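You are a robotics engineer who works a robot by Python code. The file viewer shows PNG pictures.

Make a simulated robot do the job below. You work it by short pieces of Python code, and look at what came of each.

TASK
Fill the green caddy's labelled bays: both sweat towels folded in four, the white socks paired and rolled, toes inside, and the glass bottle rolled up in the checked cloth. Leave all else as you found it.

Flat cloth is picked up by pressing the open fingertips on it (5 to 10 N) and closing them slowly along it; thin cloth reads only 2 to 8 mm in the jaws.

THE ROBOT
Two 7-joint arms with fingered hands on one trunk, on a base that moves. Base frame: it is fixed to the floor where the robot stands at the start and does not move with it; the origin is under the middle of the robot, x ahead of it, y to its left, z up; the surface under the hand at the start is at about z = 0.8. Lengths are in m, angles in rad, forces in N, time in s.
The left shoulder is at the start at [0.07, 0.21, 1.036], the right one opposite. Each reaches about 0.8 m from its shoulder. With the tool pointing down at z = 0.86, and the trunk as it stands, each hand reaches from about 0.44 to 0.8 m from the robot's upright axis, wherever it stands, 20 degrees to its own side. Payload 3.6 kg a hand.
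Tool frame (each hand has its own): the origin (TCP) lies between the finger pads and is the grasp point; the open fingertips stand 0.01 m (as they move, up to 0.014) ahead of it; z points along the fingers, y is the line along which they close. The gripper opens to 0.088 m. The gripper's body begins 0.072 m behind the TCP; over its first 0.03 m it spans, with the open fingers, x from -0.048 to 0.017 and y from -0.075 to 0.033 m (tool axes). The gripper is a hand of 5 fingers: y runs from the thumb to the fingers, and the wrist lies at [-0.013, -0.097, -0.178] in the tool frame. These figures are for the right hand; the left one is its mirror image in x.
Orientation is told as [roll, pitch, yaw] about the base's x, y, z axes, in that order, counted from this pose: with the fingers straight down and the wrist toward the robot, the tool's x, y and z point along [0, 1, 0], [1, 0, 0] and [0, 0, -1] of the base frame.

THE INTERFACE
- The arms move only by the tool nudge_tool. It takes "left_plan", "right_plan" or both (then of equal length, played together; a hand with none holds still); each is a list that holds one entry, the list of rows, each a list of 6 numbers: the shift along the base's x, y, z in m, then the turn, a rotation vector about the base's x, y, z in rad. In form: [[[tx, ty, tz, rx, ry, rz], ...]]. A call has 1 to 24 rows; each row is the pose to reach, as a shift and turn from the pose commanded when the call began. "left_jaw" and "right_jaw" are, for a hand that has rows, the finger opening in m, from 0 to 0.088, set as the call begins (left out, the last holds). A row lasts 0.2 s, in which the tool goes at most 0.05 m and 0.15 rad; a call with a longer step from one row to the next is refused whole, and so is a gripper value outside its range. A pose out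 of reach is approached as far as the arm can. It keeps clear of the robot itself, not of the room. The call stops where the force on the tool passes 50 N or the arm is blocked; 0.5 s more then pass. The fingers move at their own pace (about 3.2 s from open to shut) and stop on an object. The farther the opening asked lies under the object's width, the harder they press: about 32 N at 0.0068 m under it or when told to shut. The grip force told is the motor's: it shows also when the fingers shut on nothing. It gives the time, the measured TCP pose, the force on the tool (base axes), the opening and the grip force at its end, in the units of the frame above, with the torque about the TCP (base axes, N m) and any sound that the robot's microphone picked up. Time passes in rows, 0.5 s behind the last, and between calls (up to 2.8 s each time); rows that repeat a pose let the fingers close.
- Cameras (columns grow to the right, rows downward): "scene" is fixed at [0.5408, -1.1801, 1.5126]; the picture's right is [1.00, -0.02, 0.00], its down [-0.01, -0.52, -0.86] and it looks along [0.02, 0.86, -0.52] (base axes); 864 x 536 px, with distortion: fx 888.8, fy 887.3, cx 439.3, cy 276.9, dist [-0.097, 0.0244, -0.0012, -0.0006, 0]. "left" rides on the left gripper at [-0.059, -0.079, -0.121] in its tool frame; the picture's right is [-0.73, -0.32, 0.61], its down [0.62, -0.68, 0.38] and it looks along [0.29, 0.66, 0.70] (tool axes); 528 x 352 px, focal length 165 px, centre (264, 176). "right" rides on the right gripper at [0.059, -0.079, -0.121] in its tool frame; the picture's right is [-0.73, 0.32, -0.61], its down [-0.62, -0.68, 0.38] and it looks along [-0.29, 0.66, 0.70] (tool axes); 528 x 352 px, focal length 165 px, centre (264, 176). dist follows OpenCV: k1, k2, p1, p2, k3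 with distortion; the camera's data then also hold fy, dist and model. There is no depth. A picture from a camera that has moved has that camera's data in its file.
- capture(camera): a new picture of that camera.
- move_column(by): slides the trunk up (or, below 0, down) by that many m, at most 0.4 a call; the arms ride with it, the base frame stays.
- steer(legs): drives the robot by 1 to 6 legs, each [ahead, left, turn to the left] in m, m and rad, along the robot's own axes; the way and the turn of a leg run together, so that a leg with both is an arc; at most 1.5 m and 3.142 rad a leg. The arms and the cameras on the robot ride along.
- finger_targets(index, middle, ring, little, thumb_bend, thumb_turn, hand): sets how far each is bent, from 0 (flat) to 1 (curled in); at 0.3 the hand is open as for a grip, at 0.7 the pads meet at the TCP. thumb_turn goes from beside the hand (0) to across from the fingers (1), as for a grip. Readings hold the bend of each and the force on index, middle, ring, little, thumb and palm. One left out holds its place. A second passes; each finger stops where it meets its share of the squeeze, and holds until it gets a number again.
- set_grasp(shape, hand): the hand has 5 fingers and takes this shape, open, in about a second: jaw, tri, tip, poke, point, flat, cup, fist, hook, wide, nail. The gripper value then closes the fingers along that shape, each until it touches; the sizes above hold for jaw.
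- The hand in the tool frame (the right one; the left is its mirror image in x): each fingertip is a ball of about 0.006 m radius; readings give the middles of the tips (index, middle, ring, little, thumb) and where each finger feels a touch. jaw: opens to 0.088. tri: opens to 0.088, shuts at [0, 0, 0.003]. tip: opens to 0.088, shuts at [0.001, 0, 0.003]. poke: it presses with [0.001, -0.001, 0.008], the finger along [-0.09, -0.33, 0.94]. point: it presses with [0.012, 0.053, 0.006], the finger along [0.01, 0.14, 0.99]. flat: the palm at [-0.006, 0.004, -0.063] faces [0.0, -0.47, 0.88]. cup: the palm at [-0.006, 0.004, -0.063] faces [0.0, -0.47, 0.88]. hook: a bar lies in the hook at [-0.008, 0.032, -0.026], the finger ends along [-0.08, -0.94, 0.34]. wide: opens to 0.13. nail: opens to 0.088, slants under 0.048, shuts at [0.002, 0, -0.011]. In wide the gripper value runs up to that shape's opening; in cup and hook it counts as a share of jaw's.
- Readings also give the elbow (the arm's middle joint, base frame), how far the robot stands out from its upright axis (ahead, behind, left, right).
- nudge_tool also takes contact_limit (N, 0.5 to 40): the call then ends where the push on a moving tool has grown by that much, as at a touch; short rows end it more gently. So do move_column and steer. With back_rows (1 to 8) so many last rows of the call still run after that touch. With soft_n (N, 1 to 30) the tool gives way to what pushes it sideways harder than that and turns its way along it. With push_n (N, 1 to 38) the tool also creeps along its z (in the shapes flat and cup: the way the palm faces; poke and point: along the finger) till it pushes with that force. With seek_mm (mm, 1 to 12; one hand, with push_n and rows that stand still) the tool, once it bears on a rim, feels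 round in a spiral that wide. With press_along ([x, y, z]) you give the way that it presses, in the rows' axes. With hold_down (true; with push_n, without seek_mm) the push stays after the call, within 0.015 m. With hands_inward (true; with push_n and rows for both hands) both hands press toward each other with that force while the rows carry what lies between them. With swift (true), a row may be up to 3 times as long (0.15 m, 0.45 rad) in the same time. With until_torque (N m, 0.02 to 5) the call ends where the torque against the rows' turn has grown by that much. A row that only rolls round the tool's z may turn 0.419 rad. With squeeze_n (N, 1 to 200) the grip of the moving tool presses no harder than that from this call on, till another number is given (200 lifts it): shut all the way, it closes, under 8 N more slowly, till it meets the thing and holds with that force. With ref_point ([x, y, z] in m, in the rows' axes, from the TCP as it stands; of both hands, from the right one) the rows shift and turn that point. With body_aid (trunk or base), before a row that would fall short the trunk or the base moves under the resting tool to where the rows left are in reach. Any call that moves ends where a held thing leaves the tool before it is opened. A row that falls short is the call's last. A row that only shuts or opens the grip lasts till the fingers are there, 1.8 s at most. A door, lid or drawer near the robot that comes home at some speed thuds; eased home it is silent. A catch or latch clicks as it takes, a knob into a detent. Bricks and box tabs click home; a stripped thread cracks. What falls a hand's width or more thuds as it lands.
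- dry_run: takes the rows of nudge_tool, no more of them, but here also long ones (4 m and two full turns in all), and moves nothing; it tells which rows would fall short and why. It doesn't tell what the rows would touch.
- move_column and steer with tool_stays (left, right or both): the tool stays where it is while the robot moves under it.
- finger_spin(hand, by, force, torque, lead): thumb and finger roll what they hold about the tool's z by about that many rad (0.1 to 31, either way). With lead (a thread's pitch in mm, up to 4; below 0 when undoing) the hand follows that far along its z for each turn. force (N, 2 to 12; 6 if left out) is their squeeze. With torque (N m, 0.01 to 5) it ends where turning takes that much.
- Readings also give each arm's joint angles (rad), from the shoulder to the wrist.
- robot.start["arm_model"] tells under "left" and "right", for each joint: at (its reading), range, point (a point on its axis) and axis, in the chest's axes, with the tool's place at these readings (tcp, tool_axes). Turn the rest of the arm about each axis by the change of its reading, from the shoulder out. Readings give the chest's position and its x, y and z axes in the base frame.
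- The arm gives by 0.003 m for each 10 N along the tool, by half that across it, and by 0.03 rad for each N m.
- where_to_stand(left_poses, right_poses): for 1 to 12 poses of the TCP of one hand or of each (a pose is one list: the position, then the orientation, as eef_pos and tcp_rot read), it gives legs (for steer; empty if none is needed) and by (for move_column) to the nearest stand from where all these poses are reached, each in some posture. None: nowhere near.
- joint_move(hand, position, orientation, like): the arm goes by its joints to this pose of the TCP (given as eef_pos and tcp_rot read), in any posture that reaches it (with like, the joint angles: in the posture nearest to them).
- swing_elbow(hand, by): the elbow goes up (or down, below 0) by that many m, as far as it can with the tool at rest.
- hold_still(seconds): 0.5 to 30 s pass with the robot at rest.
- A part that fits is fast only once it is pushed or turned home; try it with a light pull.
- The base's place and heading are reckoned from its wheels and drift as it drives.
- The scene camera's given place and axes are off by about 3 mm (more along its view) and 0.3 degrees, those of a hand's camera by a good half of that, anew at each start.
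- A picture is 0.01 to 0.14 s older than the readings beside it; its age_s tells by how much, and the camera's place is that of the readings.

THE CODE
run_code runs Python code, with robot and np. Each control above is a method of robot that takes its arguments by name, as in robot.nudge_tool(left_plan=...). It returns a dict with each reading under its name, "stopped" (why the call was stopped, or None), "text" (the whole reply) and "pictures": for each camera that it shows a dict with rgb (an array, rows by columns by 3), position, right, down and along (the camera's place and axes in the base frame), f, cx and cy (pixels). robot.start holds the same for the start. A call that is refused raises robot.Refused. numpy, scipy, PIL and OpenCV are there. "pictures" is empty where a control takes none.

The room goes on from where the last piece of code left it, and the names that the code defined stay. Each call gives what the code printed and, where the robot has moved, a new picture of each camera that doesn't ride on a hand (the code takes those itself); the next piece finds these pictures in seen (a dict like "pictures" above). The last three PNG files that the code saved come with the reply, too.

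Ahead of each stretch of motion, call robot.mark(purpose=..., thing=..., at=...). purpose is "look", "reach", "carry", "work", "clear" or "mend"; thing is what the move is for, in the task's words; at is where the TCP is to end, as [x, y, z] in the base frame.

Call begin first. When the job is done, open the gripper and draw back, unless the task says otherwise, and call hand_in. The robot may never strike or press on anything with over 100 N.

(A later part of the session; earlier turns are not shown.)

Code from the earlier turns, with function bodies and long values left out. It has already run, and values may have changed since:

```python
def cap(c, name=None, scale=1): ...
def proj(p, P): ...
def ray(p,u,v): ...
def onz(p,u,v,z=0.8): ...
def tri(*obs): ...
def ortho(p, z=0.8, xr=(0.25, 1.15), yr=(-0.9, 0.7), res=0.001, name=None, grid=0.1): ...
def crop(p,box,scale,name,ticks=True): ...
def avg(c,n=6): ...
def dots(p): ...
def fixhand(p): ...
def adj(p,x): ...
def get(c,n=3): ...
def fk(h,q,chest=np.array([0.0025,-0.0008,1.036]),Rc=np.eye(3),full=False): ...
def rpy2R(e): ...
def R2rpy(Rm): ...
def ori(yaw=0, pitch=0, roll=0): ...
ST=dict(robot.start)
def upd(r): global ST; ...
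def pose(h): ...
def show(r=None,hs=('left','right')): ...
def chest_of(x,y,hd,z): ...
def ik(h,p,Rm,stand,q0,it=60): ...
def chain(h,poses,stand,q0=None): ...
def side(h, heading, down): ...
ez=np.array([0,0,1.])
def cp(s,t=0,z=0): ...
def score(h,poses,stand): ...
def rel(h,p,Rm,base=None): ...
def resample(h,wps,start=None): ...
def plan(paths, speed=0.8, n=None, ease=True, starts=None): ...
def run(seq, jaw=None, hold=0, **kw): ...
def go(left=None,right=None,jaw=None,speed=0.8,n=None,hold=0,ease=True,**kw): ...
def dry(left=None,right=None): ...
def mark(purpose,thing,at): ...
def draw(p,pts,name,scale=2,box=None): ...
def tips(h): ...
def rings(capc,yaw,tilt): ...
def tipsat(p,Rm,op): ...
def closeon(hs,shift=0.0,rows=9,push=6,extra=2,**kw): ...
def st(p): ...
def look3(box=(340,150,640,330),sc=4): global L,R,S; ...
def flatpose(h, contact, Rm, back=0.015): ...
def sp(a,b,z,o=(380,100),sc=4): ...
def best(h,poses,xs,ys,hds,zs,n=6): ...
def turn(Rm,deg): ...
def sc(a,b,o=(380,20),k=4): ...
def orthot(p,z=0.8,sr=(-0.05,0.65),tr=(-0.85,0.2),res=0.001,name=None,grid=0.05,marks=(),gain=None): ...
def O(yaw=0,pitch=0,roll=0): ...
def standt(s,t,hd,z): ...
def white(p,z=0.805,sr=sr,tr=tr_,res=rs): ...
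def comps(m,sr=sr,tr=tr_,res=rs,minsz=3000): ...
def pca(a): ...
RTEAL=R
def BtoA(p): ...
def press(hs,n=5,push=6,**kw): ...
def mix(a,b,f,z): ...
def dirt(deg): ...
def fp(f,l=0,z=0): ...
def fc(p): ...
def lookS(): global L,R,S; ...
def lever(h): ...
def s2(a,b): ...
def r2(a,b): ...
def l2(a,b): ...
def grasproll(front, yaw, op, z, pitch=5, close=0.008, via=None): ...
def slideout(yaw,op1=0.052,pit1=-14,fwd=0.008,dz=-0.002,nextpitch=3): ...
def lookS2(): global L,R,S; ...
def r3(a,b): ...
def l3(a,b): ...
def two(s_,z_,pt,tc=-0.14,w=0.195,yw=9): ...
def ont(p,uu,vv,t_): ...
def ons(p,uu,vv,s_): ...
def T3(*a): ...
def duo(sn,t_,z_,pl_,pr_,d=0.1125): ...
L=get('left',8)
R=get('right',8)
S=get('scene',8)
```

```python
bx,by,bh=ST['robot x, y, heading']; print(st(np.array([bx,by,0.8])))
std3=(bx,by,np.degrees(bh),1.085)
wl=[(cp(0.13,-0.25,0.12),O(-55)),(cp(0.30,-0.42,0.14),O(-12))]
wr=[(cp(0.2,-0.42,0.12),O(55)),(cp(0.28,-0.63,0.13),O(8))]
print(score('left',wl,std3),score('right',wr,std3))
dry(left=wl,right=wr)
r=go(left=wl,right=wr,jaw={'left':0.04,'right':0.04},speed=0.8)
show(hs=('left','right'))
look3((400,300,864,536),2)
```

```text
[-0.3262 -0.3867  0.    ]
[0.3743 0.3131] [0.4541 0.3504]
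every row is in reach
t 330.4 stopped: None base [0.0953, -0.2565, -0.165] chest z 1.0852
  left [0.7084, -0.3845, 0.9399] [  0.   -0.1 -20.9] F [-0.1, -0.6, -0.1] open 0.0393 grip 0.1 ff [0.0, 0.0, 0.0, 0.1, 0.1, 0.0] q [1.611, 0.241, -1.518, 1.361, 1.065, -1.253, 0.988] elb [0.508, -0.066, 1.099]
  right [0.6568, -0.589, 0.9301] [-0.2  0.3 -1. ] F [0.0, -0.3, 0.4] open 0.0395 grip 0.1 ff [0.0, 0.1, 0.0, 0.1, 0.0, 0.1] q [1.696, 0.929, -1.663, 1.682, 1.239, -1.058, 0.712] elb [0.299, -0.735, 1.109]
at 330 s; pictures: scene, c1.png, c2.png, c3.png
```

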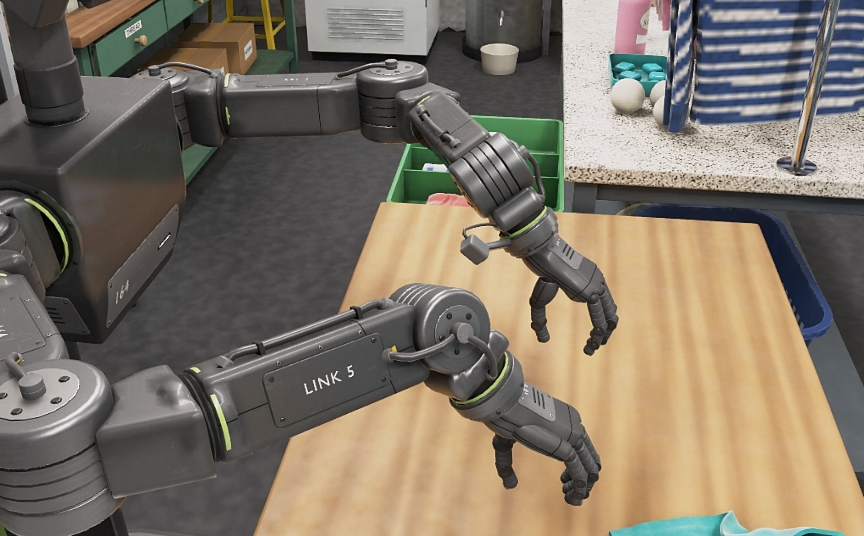

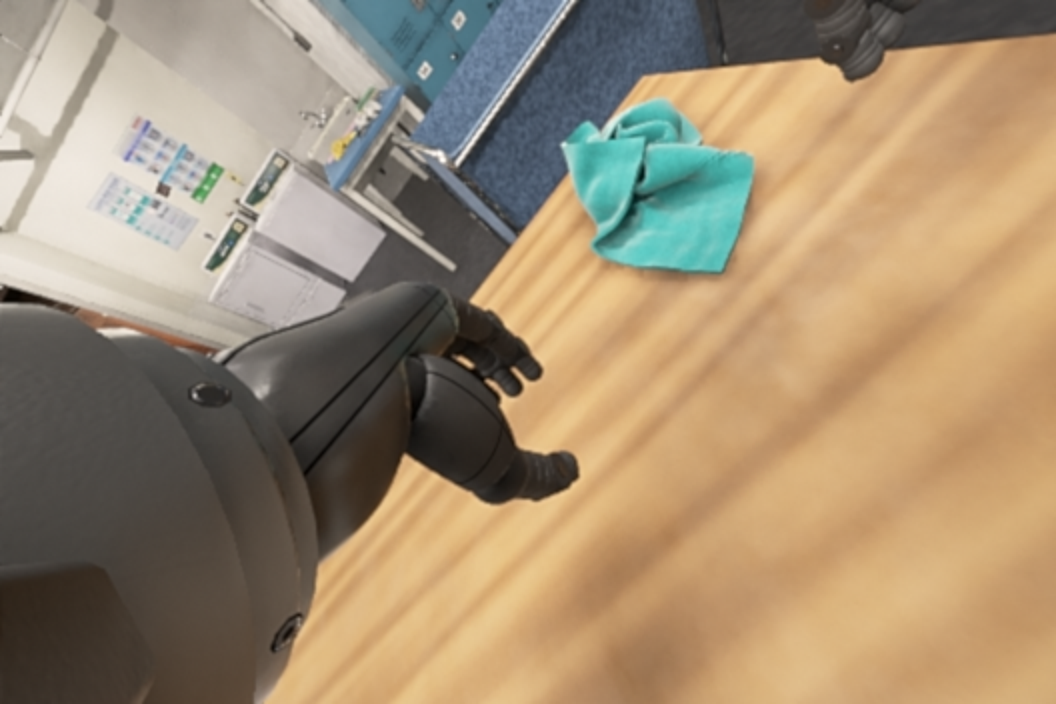

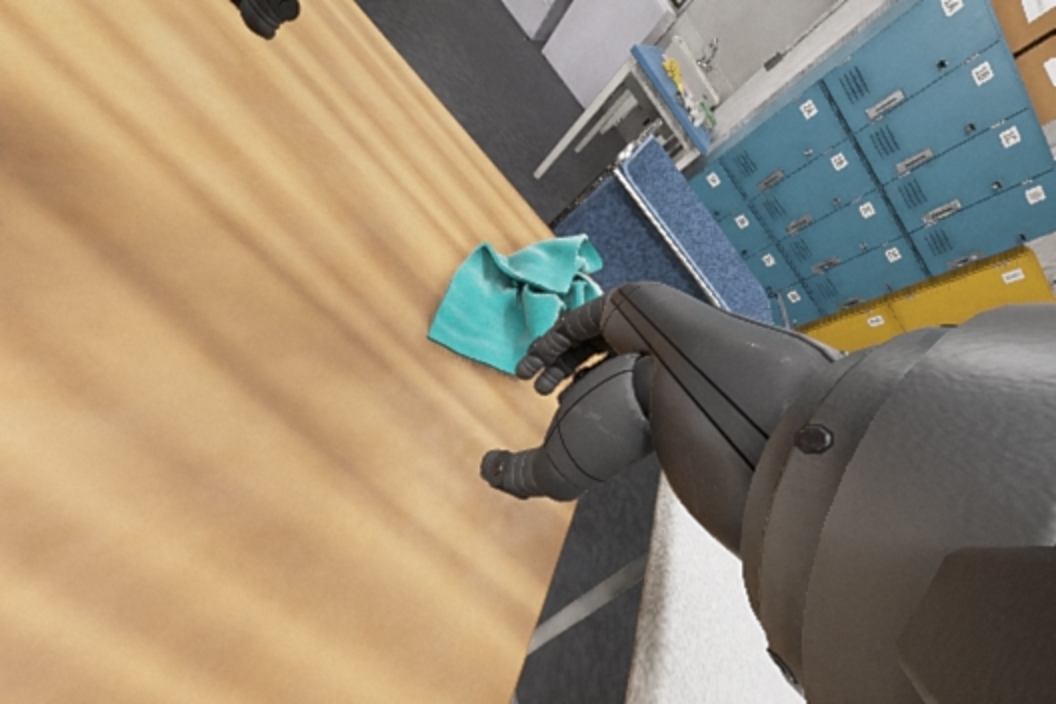

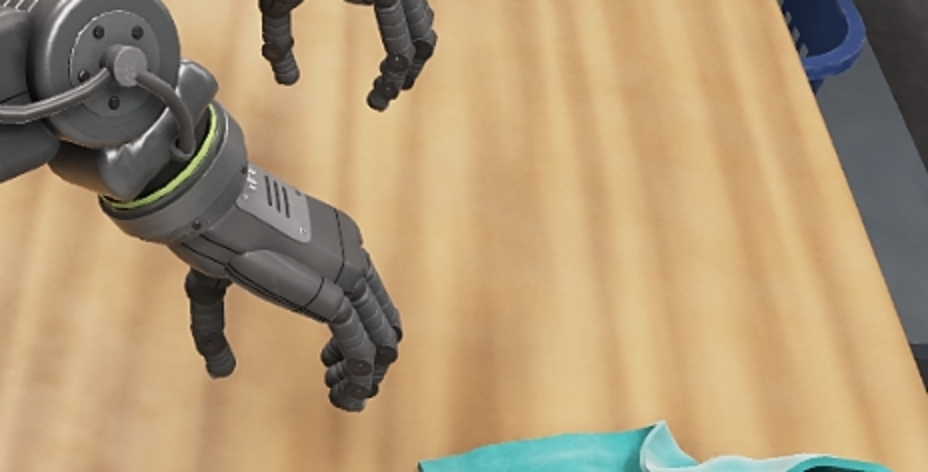

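```python
L=get('left',8);R=get('right',8)
crop(L,(270,40,390,145),8,'o1.png')
crop(R,(205,105,315,195),9,'o2.png')
orthot(L,0.807,(0.3,0.7),(-0.85,-0.45),0.0005,'o3.png',0.05)
print(T3((L,361.5,136),(R,214,168.5)), st(onz(L,361.5,136,0.804)), st(onz(R,214,168.5,0.804)), st(onz(S,610,533,0.804)))
```

```text
(array([ 0.363, -0.571,  0.   ]), array([0.0022, 0.0022])) [ 0.3579 -0.5684  0.004 ] [ 0.3628 -0.5714  0.004 ] [ 0.3547 -0.5756  0.004 ]
at 330 s; pictures: o1.png, o2.png, o3.png
```

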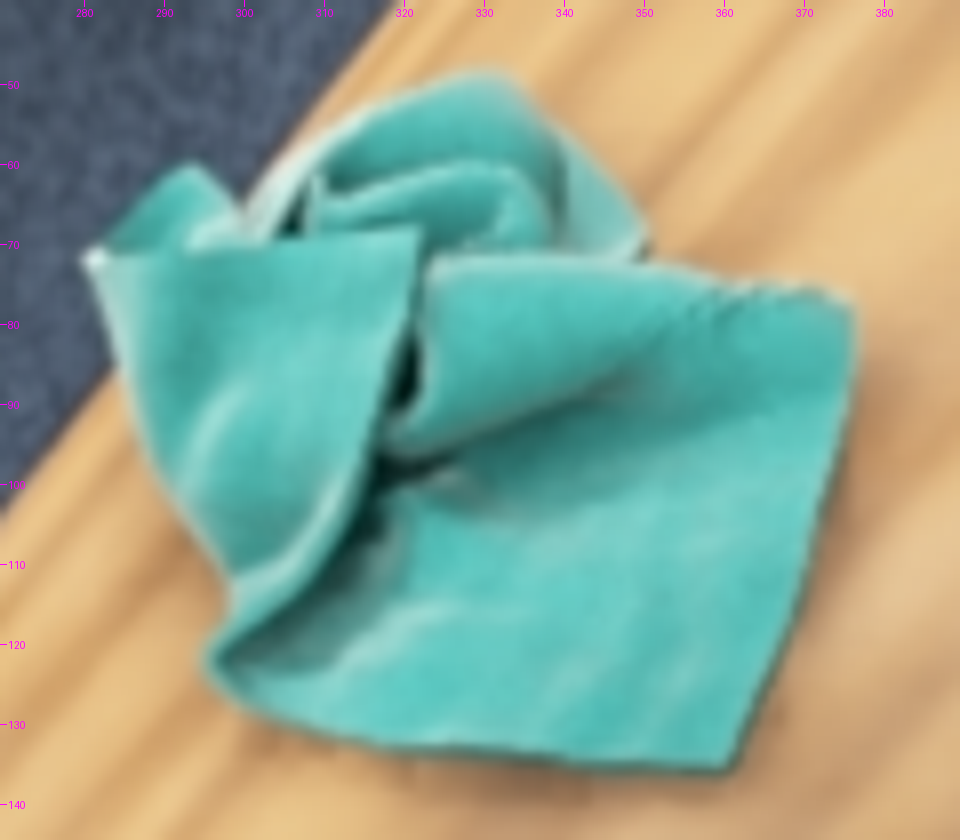

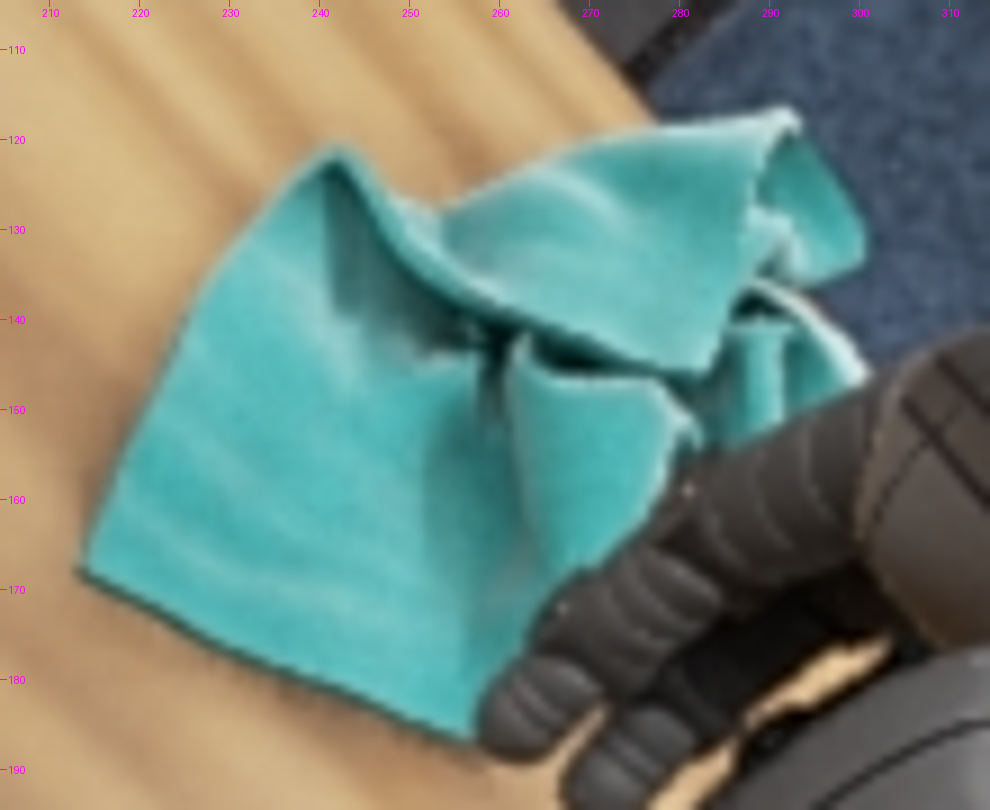

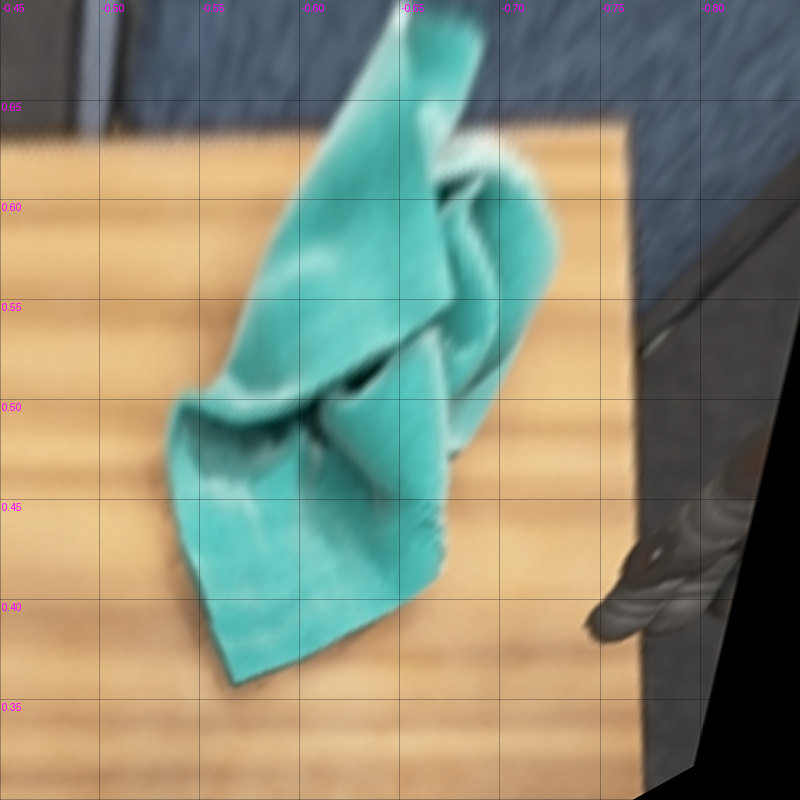

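```python
print('F',T3((L,322,68),(R,283.5,146)))
print('fold',T3((L,295.5,122),(R,242,121.5)))
print('far',T3((L,281,72),(R,292,117)))
print('far2',T3((L,293.5,60),(R,301,133)))
for pos in ((0.385,-0.595),(0.25,-0.58),(0.12,-0.58),(0.1,-0.5)):
    print(pos,[ (yw,score('right',[(cp(*pos,0.012),O(yw))],std3)[0].round(2)) for yw in (-70,-55,-40,-25,-10,10)])
for pos in ((0.27,-0.55),(0.22,-0.5),(0.25,-0.45),(0.18,-0.55)):
    print(pos,[ (yw,score('left',[(cp(*pos,0.04),O(yw))],std3)[0].round(2)) for yw in (-150,-135,-120,-105,-90,-75)])
```

```text
F (array([ 0.482, -0.633,  0.06 ]), array([0.0017, 0.0017]))
fold (array([ 0.491, -0.537,  0.016]), array([0.0009, 0.0009]))
far (array([ 0.582, -0.605,  0.067]), array([0.0012, 0.0012]))
far2 (array([ 0.603, -0.654,  0.049]), array([0.0007, 0.0007]))
(0.385, -0.595) [(-70, np.float64(-0.13)), (-55, np.float64(0.11)), (-40, np.float64(0.21)), (-25, np.float64(0.32)), (-10, np.float64(0.43)), (10, np.float64(0.56))]
(0.25, -0.58) [(-70, np.float64(0.02)), (-55, np.float64(0.06)), (-40, np.float64(0.09)), (-25, np.float64(0.15)), (-10, np.float64(0.25)), (10, np.float64(0.43))]
(0.12, -0.58) [(-70, np.float64(0.04)), (-55, np.float64(0.02)), (-40, np.float64(-0.02)), (-25, np.float64(-0.05)), (-10, np.float64(0.07)), (10, np.float64(0.22))]
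(0.1, -0.5) [(-70, np.float64(0.09)), (-55, np.float64(0.08)), (-40, np.float64(0.05)), (-25, np.float64(0.04)), (-10, np.float64(0.04)), (10, np.float64(0.15))]
(0.27, -0.55) [(-150, np.float64(-1.69)), (-135, np.float64(-1.24)), (-120, np.float64(-0.68)), (-105, np.float64(-0.4)), (-90, np.float64(-0.51)), (-75, np.float64(0.23))]
(0.22, -0.5) [(-150, np.float64(-1.91)), (-135, np.float64(-0.89)), (-120, np.float64(0.1)), (-105, np.float64(0.22)), (-90, np.float64(0.38)), (-75, np.float64(0.49))]
(0.25, -0.45) [(-150, np.float64(-1.4)), (-135, np.float64(-1.06)), (-120, np.float64(-0.34)), (-105, np.float64(0.15)), (-90, np.float64(0.32)), (-75, np.float64(0.45))]
(0.18, -0.55) [(-150, np.float64(-1.96)), (-135, np.float64(-0.9)), (-120, np.float64(0.22)), (-105, np.float64(0.3)), (-90, np.float64(0.43)), (-75, np.float64(0.47))]
at 330 s; pictures: none, as the robot has not moved
```

```python
P=cp(0.403,-0.603,0.017)
wr=[(cp(0.37,-0.607,0.075),O(20)),(cp(0.398,-0.603,0.04),O(26)),(P,O(27))]
wl=[(cp(0.28,-0.33,0.135),O(-14)),(cp(0.25,-0.25,0.13),O(-17)),(cp(0.23,-0.2,0.12),O(-20))]
print(score('right',wr+[(cp(0.29,-0.40,0.012),O(-3))],std3))
dry(left=wl,right=wr)
mark('reach','teal sweat towel',P)
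r=go(left=wl,right=wr,jaw={'right':0.028},speed=0.7)
r=press(['right'],4,5)
show(hs=('right',)); print(lever('right'))
look3((400,300,864,536),2)
```

```text
[0.482  0.4177 0.2833 0.2678]
every row is in reach
t 334.5 stopped: None base [0.0953, -0.2565, -0.165] chest z 1.0848
  right [0.7814, -0.5836, 0.8133] [ 0.  -0.2 17.8] F [0.4, -0.9, 3.1] open 0.0281 grip 0.0 ff [0.1, 0.0, 0.1, 0.0, 0.0, 0.0] q [1.389, 0.424, -1.501, 0.674, 1.656, -0.806, -0.307] elb [0.4, -0.622, 1.034]
0.0019
at 335 s; pictures: scene, c1.png, c2.png, c3.png
```

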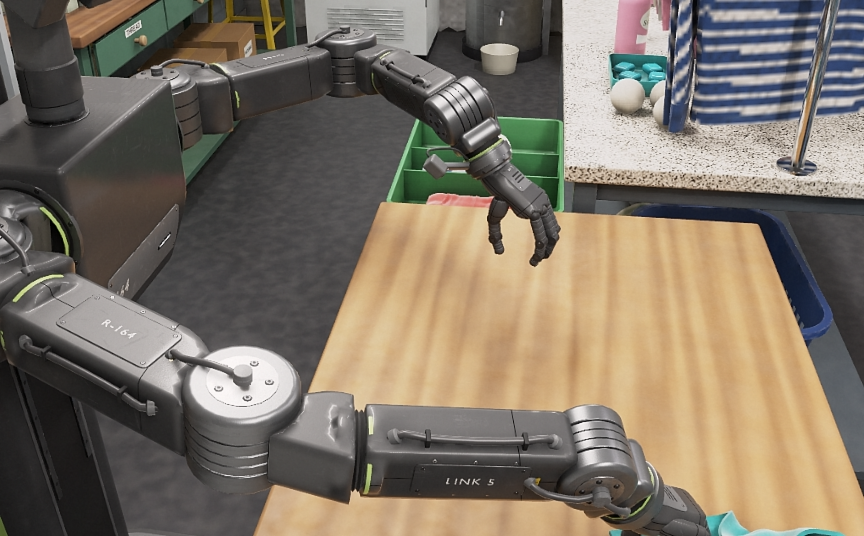

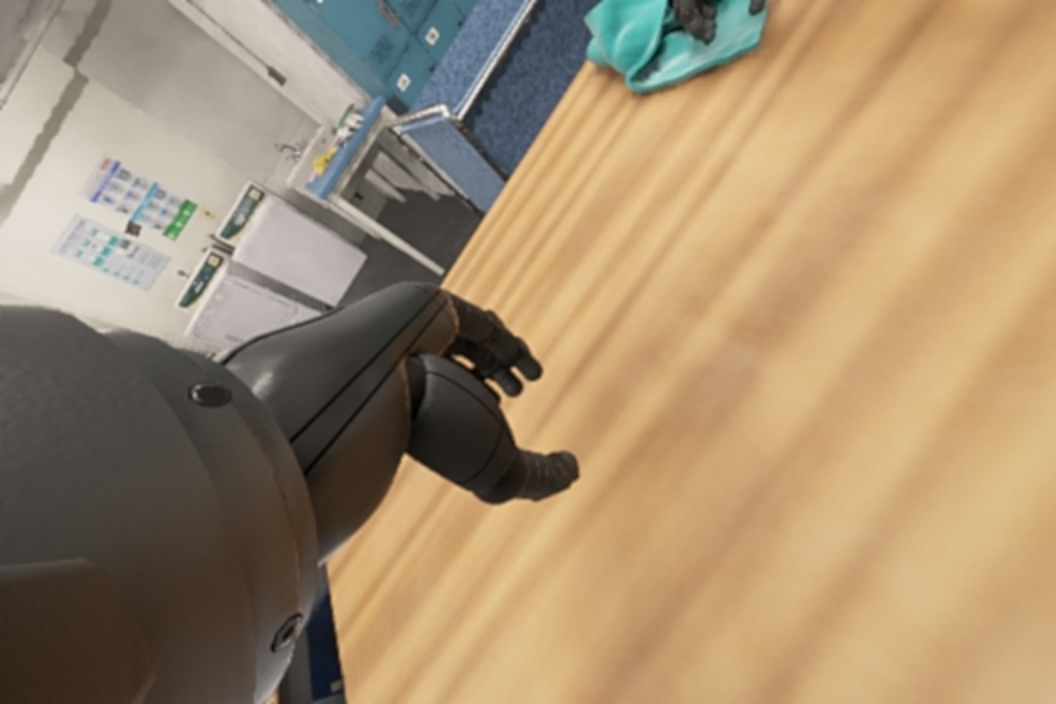

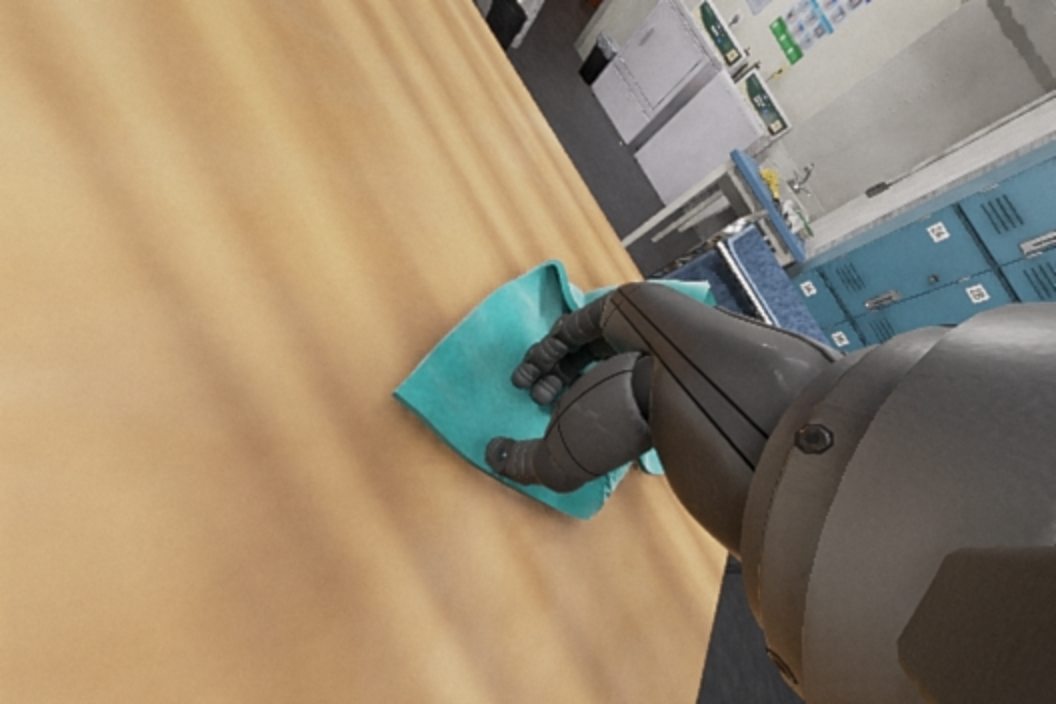

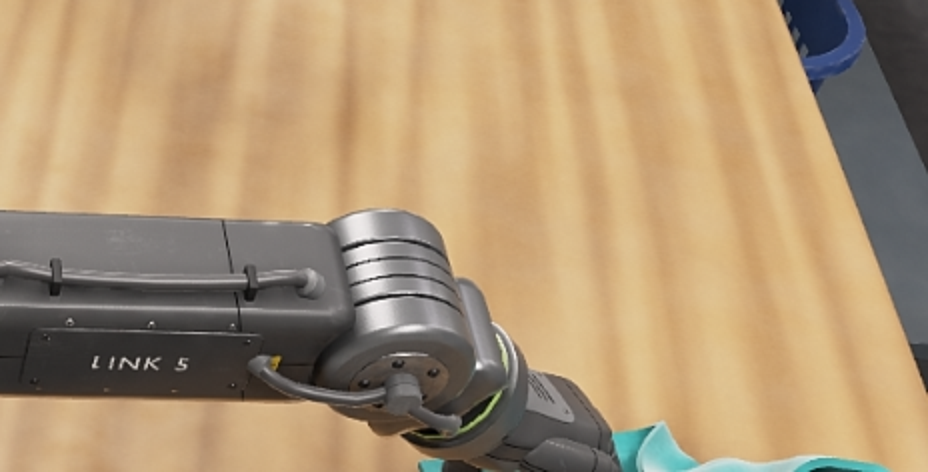

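```python
E=cp(0.265,-0.39,0.012)
mark('work','teal sweat towel',E)
p0,R0_=pose('right'); s0=st(p0)
n=13; rows=[]
for i in range(1,n+1):
    f=(1-np.cos(np.pi*i/n))/2*0.6+0.4*i/n
    rows.append((cp(s0[0]+(0.265-s0[0])*f,s0[1]+(-0.39-s0[1])*f,s0[2]-0.0005),turn(R0_,-27*f)))
r=run({'right':rows},push_n=5)
show(hs=('right',))
look3((450,300,800,536),3)
orthot(L,0.807,(0.15,0.55),(-0.65,-0.25),0.0005,'c1.png',0.05)
```

```text
t 337.7 stopped: None base [0.0953, -0.2565, -0.165] chest z 1.0847
  right [0.6789, -0.3519, 0.8127] [-0.1 -0.6 -8.9] F [0.9, -2.0, 4.3] open 0.0295 grip 0.0 ff [0.1, 0.0, 0.0, 0.1, 0.0, 0.0] q [1.429, 0.307, -1.677, 1.532, 0.784, -1.248, 1.396] elb [0.416, -0.589, 1.039]
at 338 s; pictures: scene, c2.png, c3.png, c1.png
```

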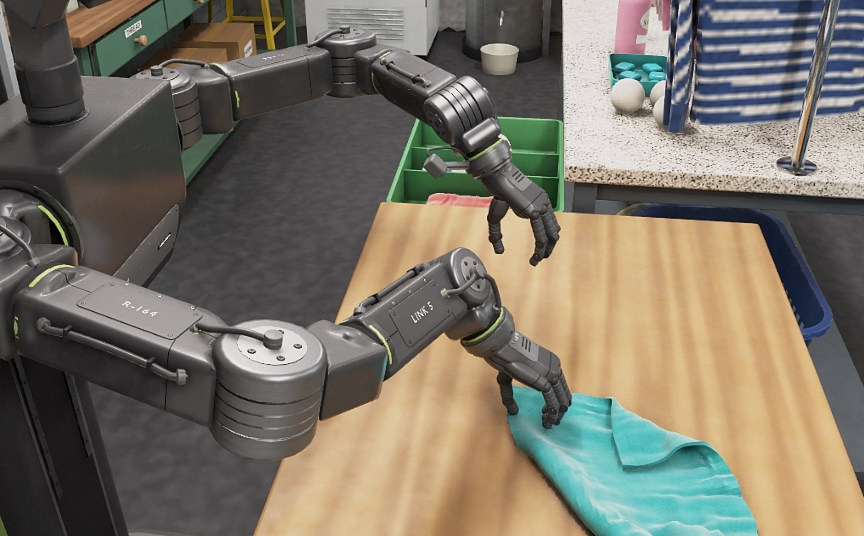

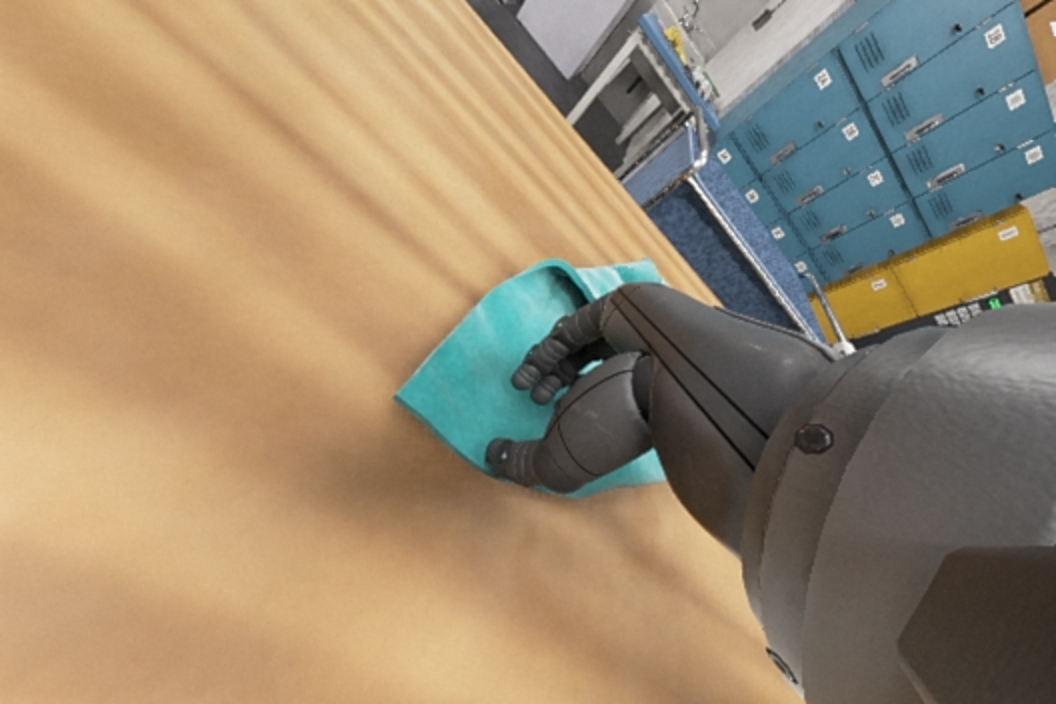

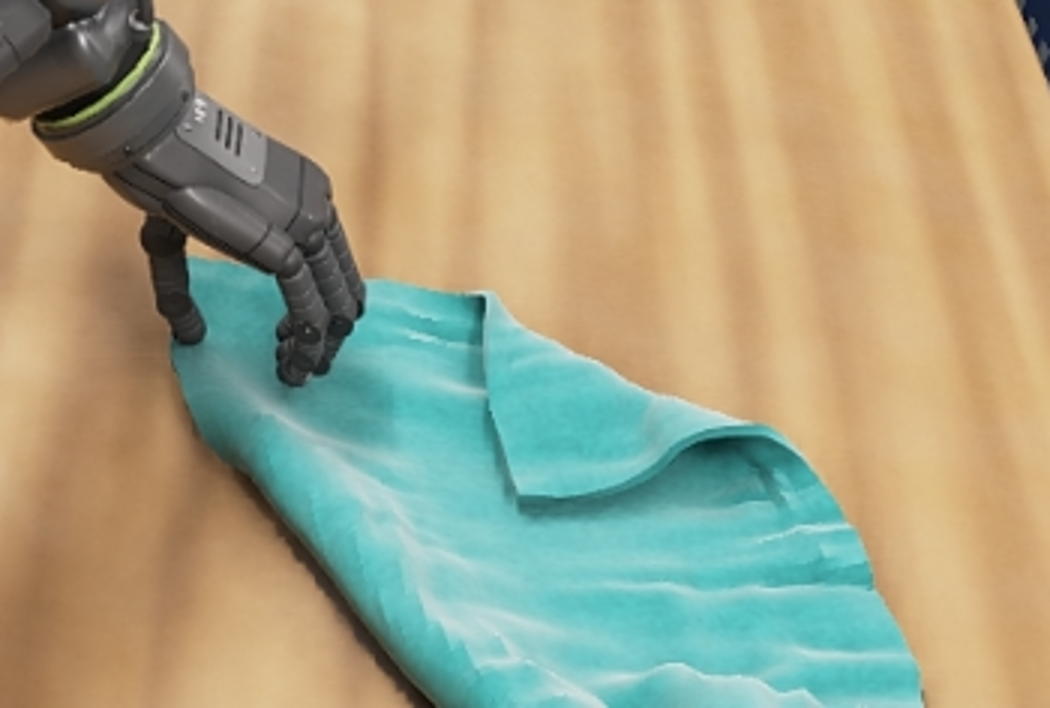

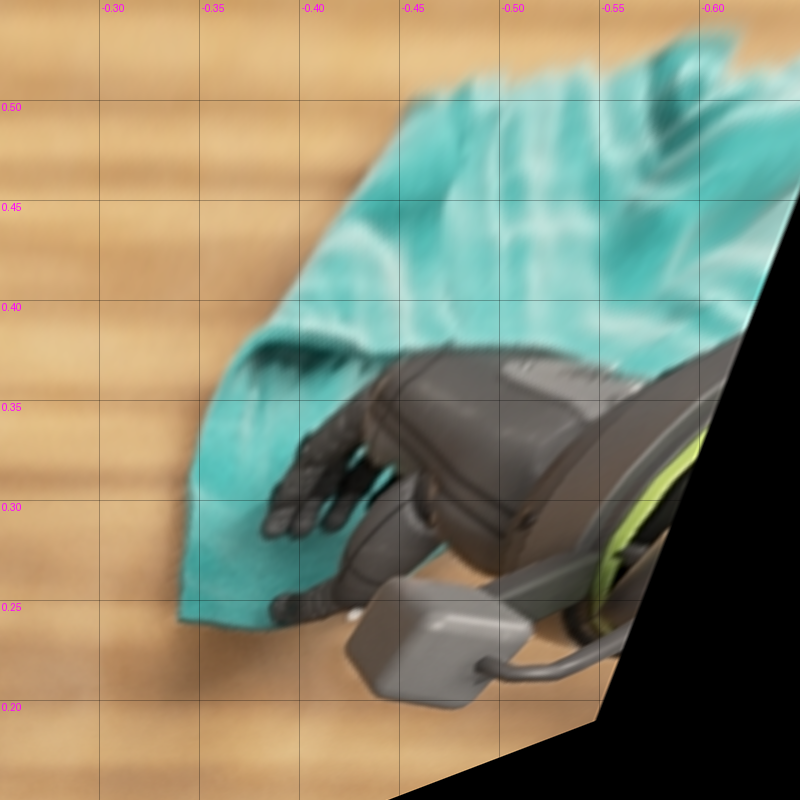

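```python
S=get('scene',8);L=get('left',6)
orthot(S,0.81,(0.18,0.58),(-0.65,-0.28),0.0005,'o1.png',0.05)
crop(S,(590,380,770,520),6,'o2.png')
crop(L,(290,0,450,120),6,'o3.png')
for z in (0.012,0.02,0.03): print(z,st(onz(S,623,465,0.8+z)).round(3),st(onz(S,611,398,0.8+z)).round(3),st(onz(S,700,443,0.8+z)).round(3))
```

```text
0.012 [ 0.371 -0.48   0.012] [ 0.361 -0.362  0.012] [ 0.462 -0.432  0.012]
0.02 [ 0.37  -0.488  0.02 ] [ 0.36  -0.372  0.02 ] [ 0.46  -0.441  0.02 ]
0.03 [ 0.368 -0.499  0.03 ] [ 0.358 -0.384  0.03 ] [ 0.457 -0.452  0.03 ]
at 338 s; pictures: o1.png, o2.png, o3.png
```

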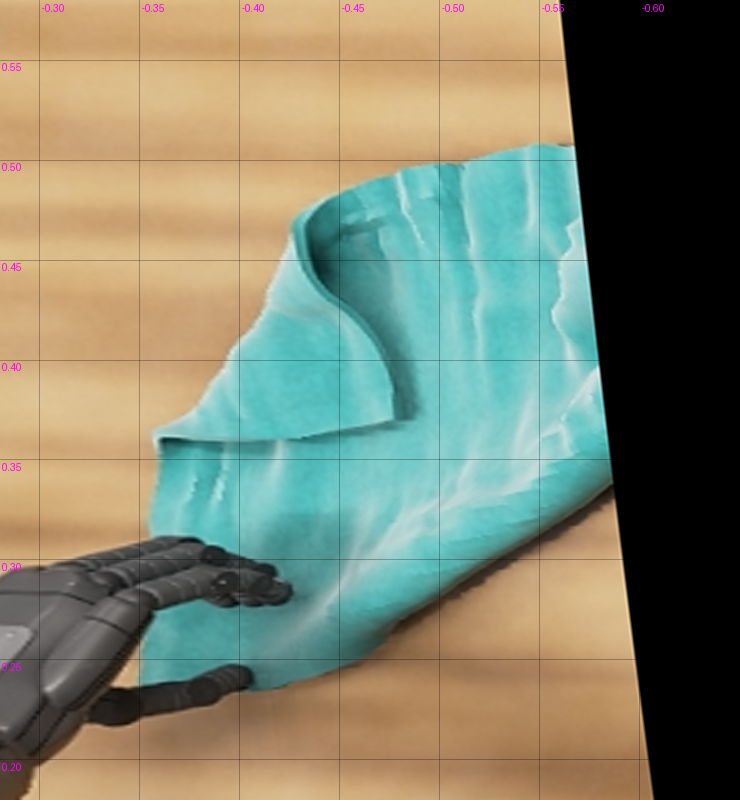

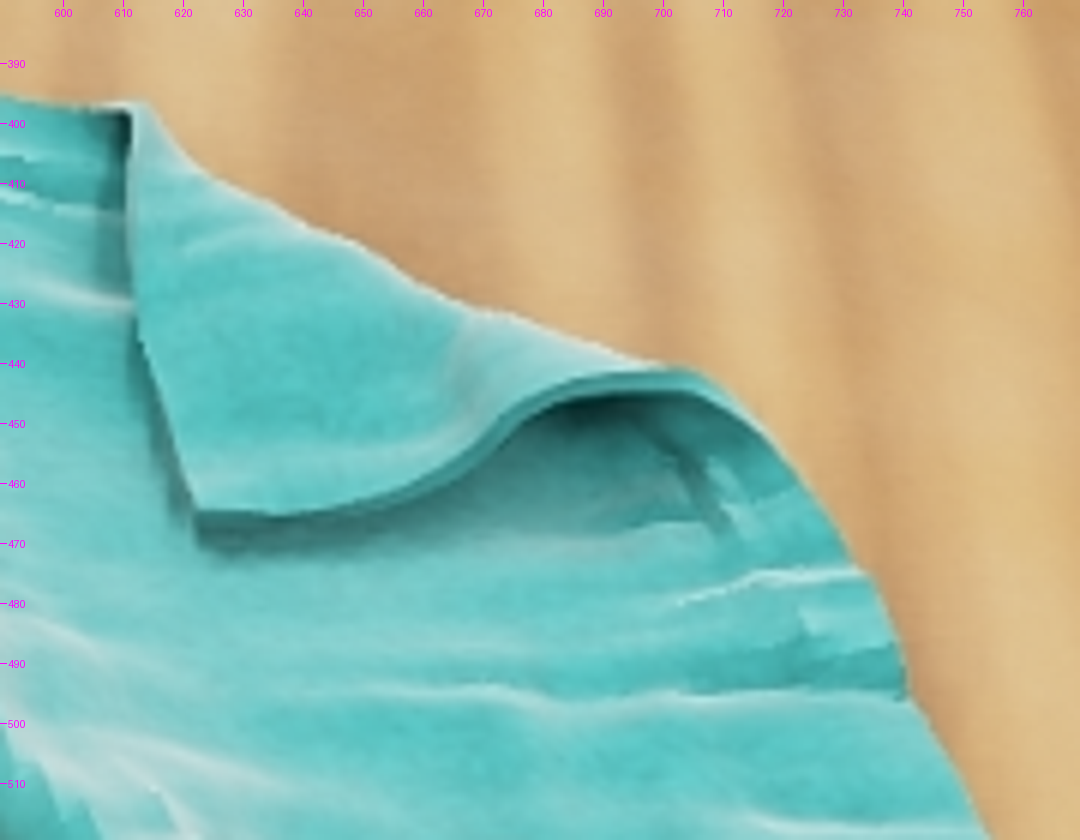

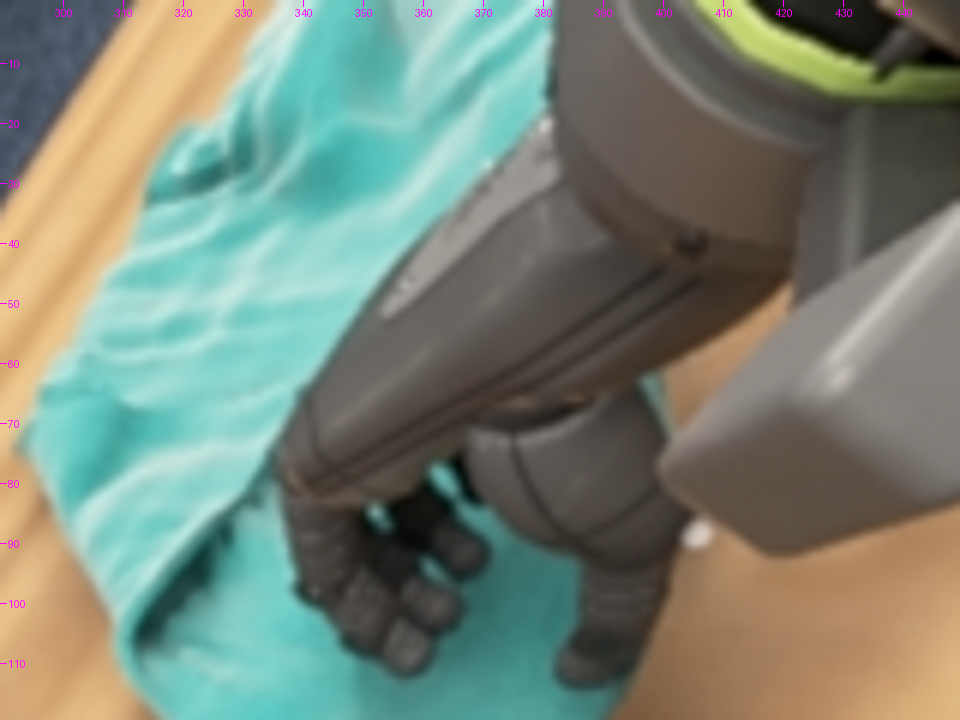

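```python
print([ (np.round(proj(S,t),1)) for t in tips('right')])
p0,R0_=pose('right')
GE=cp(0.273,-0.363,0.045)
mark('reach','teal sweat towel',cp(0.273,-0.363,0.012))
wr=[(p0+ez*0.04,R0_),(cp(0.25,-0.5,0.11),O(8)),(cp(0.27,-0.65,0.14),O(12))]
wl=[(cp(0.233,-0.205,0.118),O(-19)),(cp(0.255,-0.28,0.10),O(-14)),(GE,O(-9))]
dry(left=wl,right=wr)
r=go(left=wl,right=wr,jaw={'left':0.036,'right':0.036},speed=0.8)
show(hs=('left','right'))
look3((450,300,800,536),3)
orthot(L,0.806,(0.18,0.48),(-0.58,-0.28),0.0004,'c3.png',0.025)
```

```text
[array([548.8, 406.3]), array([548.8, 413.7]), array([549.1, 419.3]), array([550.3, 420.1]), array([516.5, 405.9])]
every row is in reach
t 341.4 stopped: None base [0.0953, -0.2565, -0.165] chest z 1.0867
  left [0.6904, -0.3265, 0.8446] [  0.   -0.1 -18. ] F [-0.4, -0.2, -0.1] open 0.0369 grip 0.1 ff [0.0, 0.0, 0.0, 0.0, 0.1, 0.0] q [1.447, 0.429, -1.6, 1.592, 0.866, -1.18, 1.159] elb [0.502, -0.008, 1.05]
  right [0.6437, -0.6091, 0.938] [0.2 0.5 2.7] F [-0.3, 0.5, 0.4] open 0.0361 grip 0.0 ff [0.0, 0.0, 0.0, 0.0, 0.0, 0.0] q [1.7, 1.002, -1.646, 1.693, 1.318, -1.035, 0.569] elb [0.279, -0.747, 1.109]
at 341 s; pictures: scene, c1.png, c2.png, c3.png
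```

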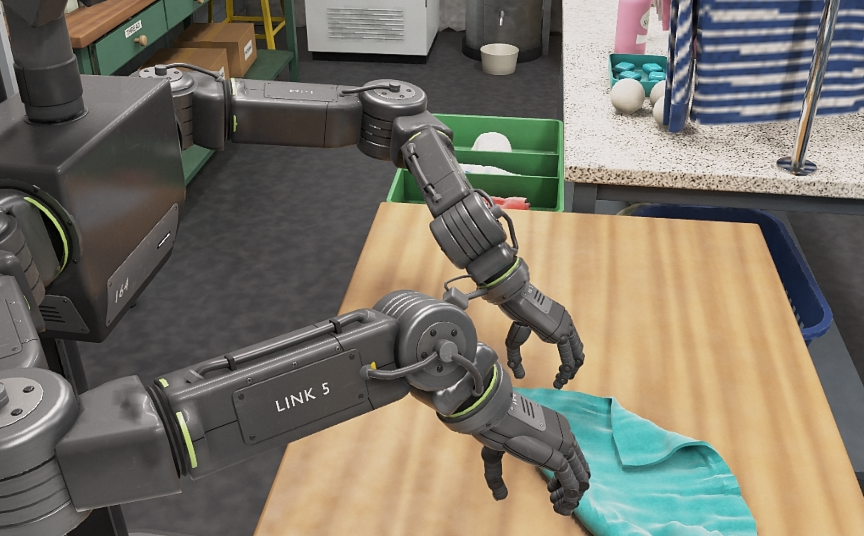

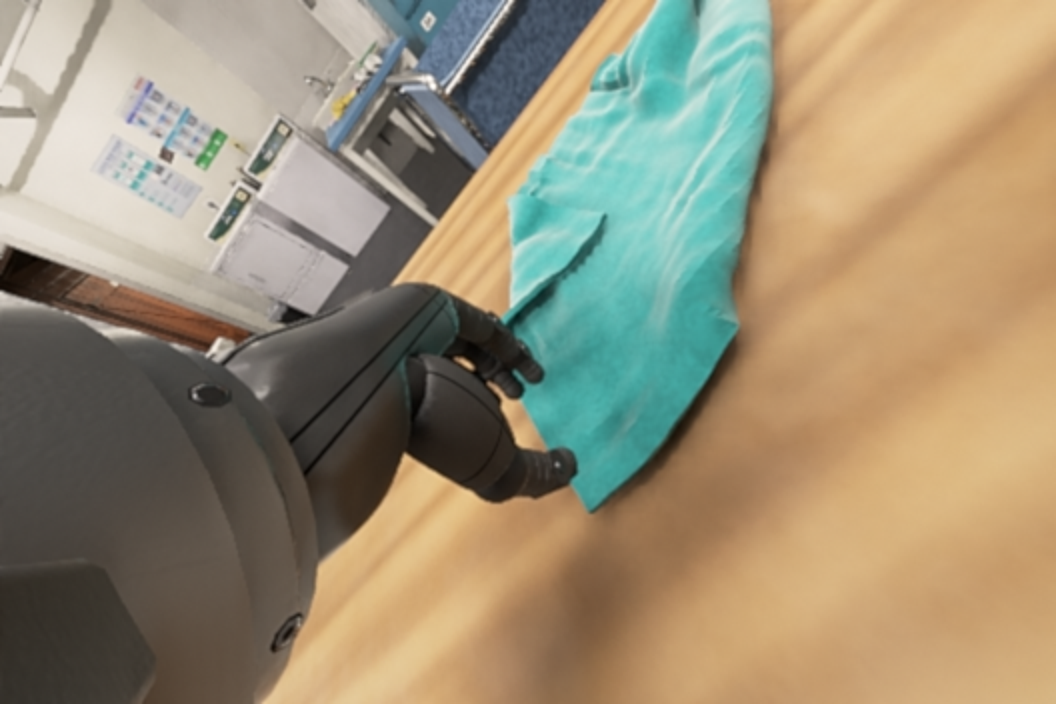

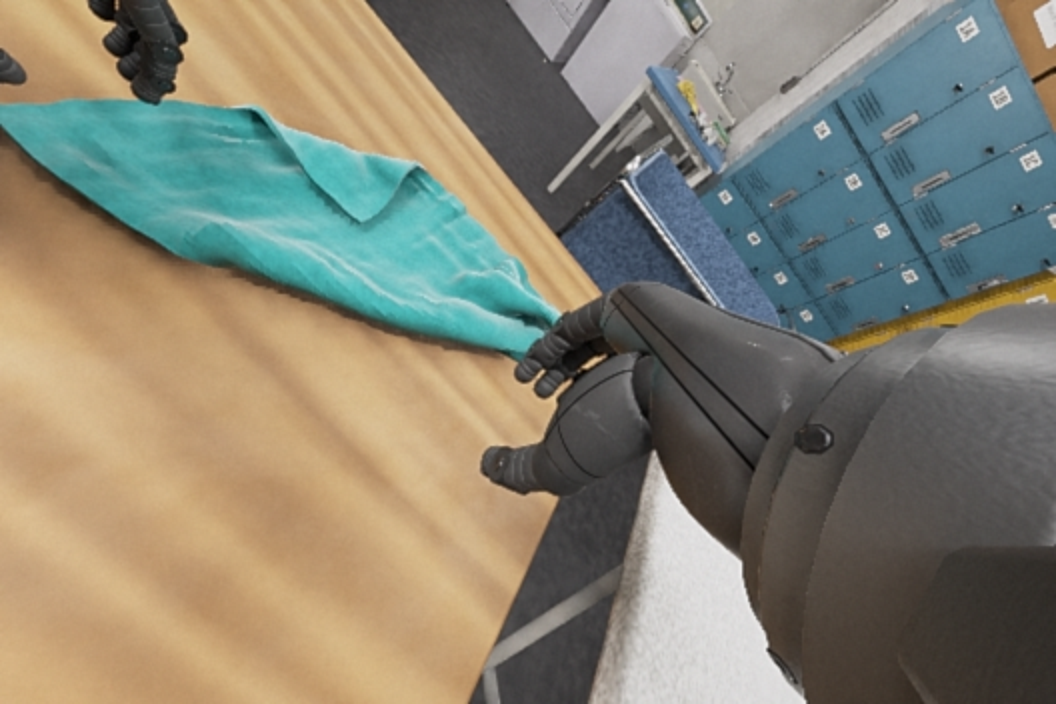

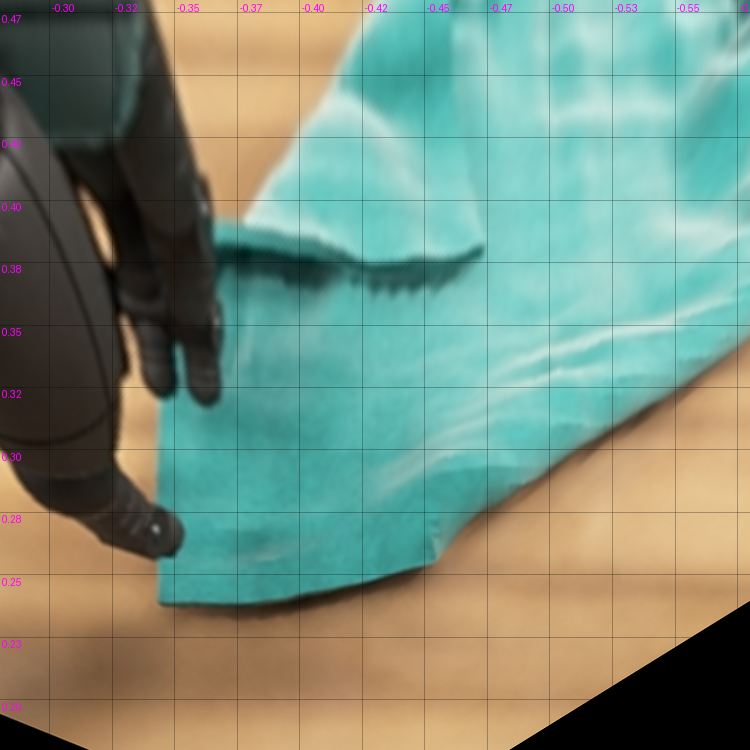

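```python
print('F',T3((L,303,107),(R,181,110.5),(S,623,465)),T3((L,303,107),(R,181,110.5)))
print('arch',T3((R,208,82),(S,700,443)))
print('E',st(onz(L,296,256.5,0.805)).round(4))
GE=cp(0.272,-0.366,0.016)
r=go(left=[(GE,O(-7))],speed=0.5)
r=press(['left'],4,6)
show(hs=('left',)); print(lever('left'),[np.round(st(t),3) for t in tips('left')])
if ST['left_ft_force'][2]<4: 
    r=press(['left'],3,6); show(hs=('left',)); print(lever('left'))
look3((480,330,640,450),5)
```

```text
F (array([ 0.375, -0.474,  0.01 ]), array([0.0018, 0.0046, 0.0044])) (array([ 0.38 , -0.473,  0.008]), array([0.0022, 0.0022]))
arch (array([ 0.457, -0.452,  0.033]), array([0.0031, 0.0031]))
E [ 0.2379 -0.3442  0.005 ]
t 343.4 stopped: None base [0.0953, -0.2565, -0.165] chest z 1.0867
  left [0.6901, -0.3285, 0.8132] [  0.1  -0.1 -16.4] F [-0.3, -0.4, 2.9] open 0.0369 grip 0.0 ff [0.0, 0.0, 0.0, 0.0, 0.0, 0.1] q [1.389, 0.407, -1.618, 1.557, 0.798, -1.159, 1.206] elb [0.5, -0.015, 1.032]
0.0193 [array([ 0.296, -0.373,  0.01 ]), array([ 0.297, -0.359,  0.009]), array([ 0.3  , -0.345,  0.013]), array([ 0.302, -0.333,  0.023]), array([ 0.248, -0.362,  0.012])]
t 344.4 stopped: None base [0.0953, -0.2565, -0.165] chest z 1.0867
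  left [0.6903, -0.3286, 0.8127] [  0.1  -0.2 -16.4] F [0.0, -0.2, 6.6] open 0.0357 grip 0.1 ff [0.0, 0.0, 0.0, 0.0, 0.0, 0.1] q [1.386, 0.407, -1.618, 1.555, 0.794, -1.157, 1.206] elb [0.5, -0.015, 1.032]
0.0041
at 344 s; pictures: scene, c1.png, c2.png, c3.png
```

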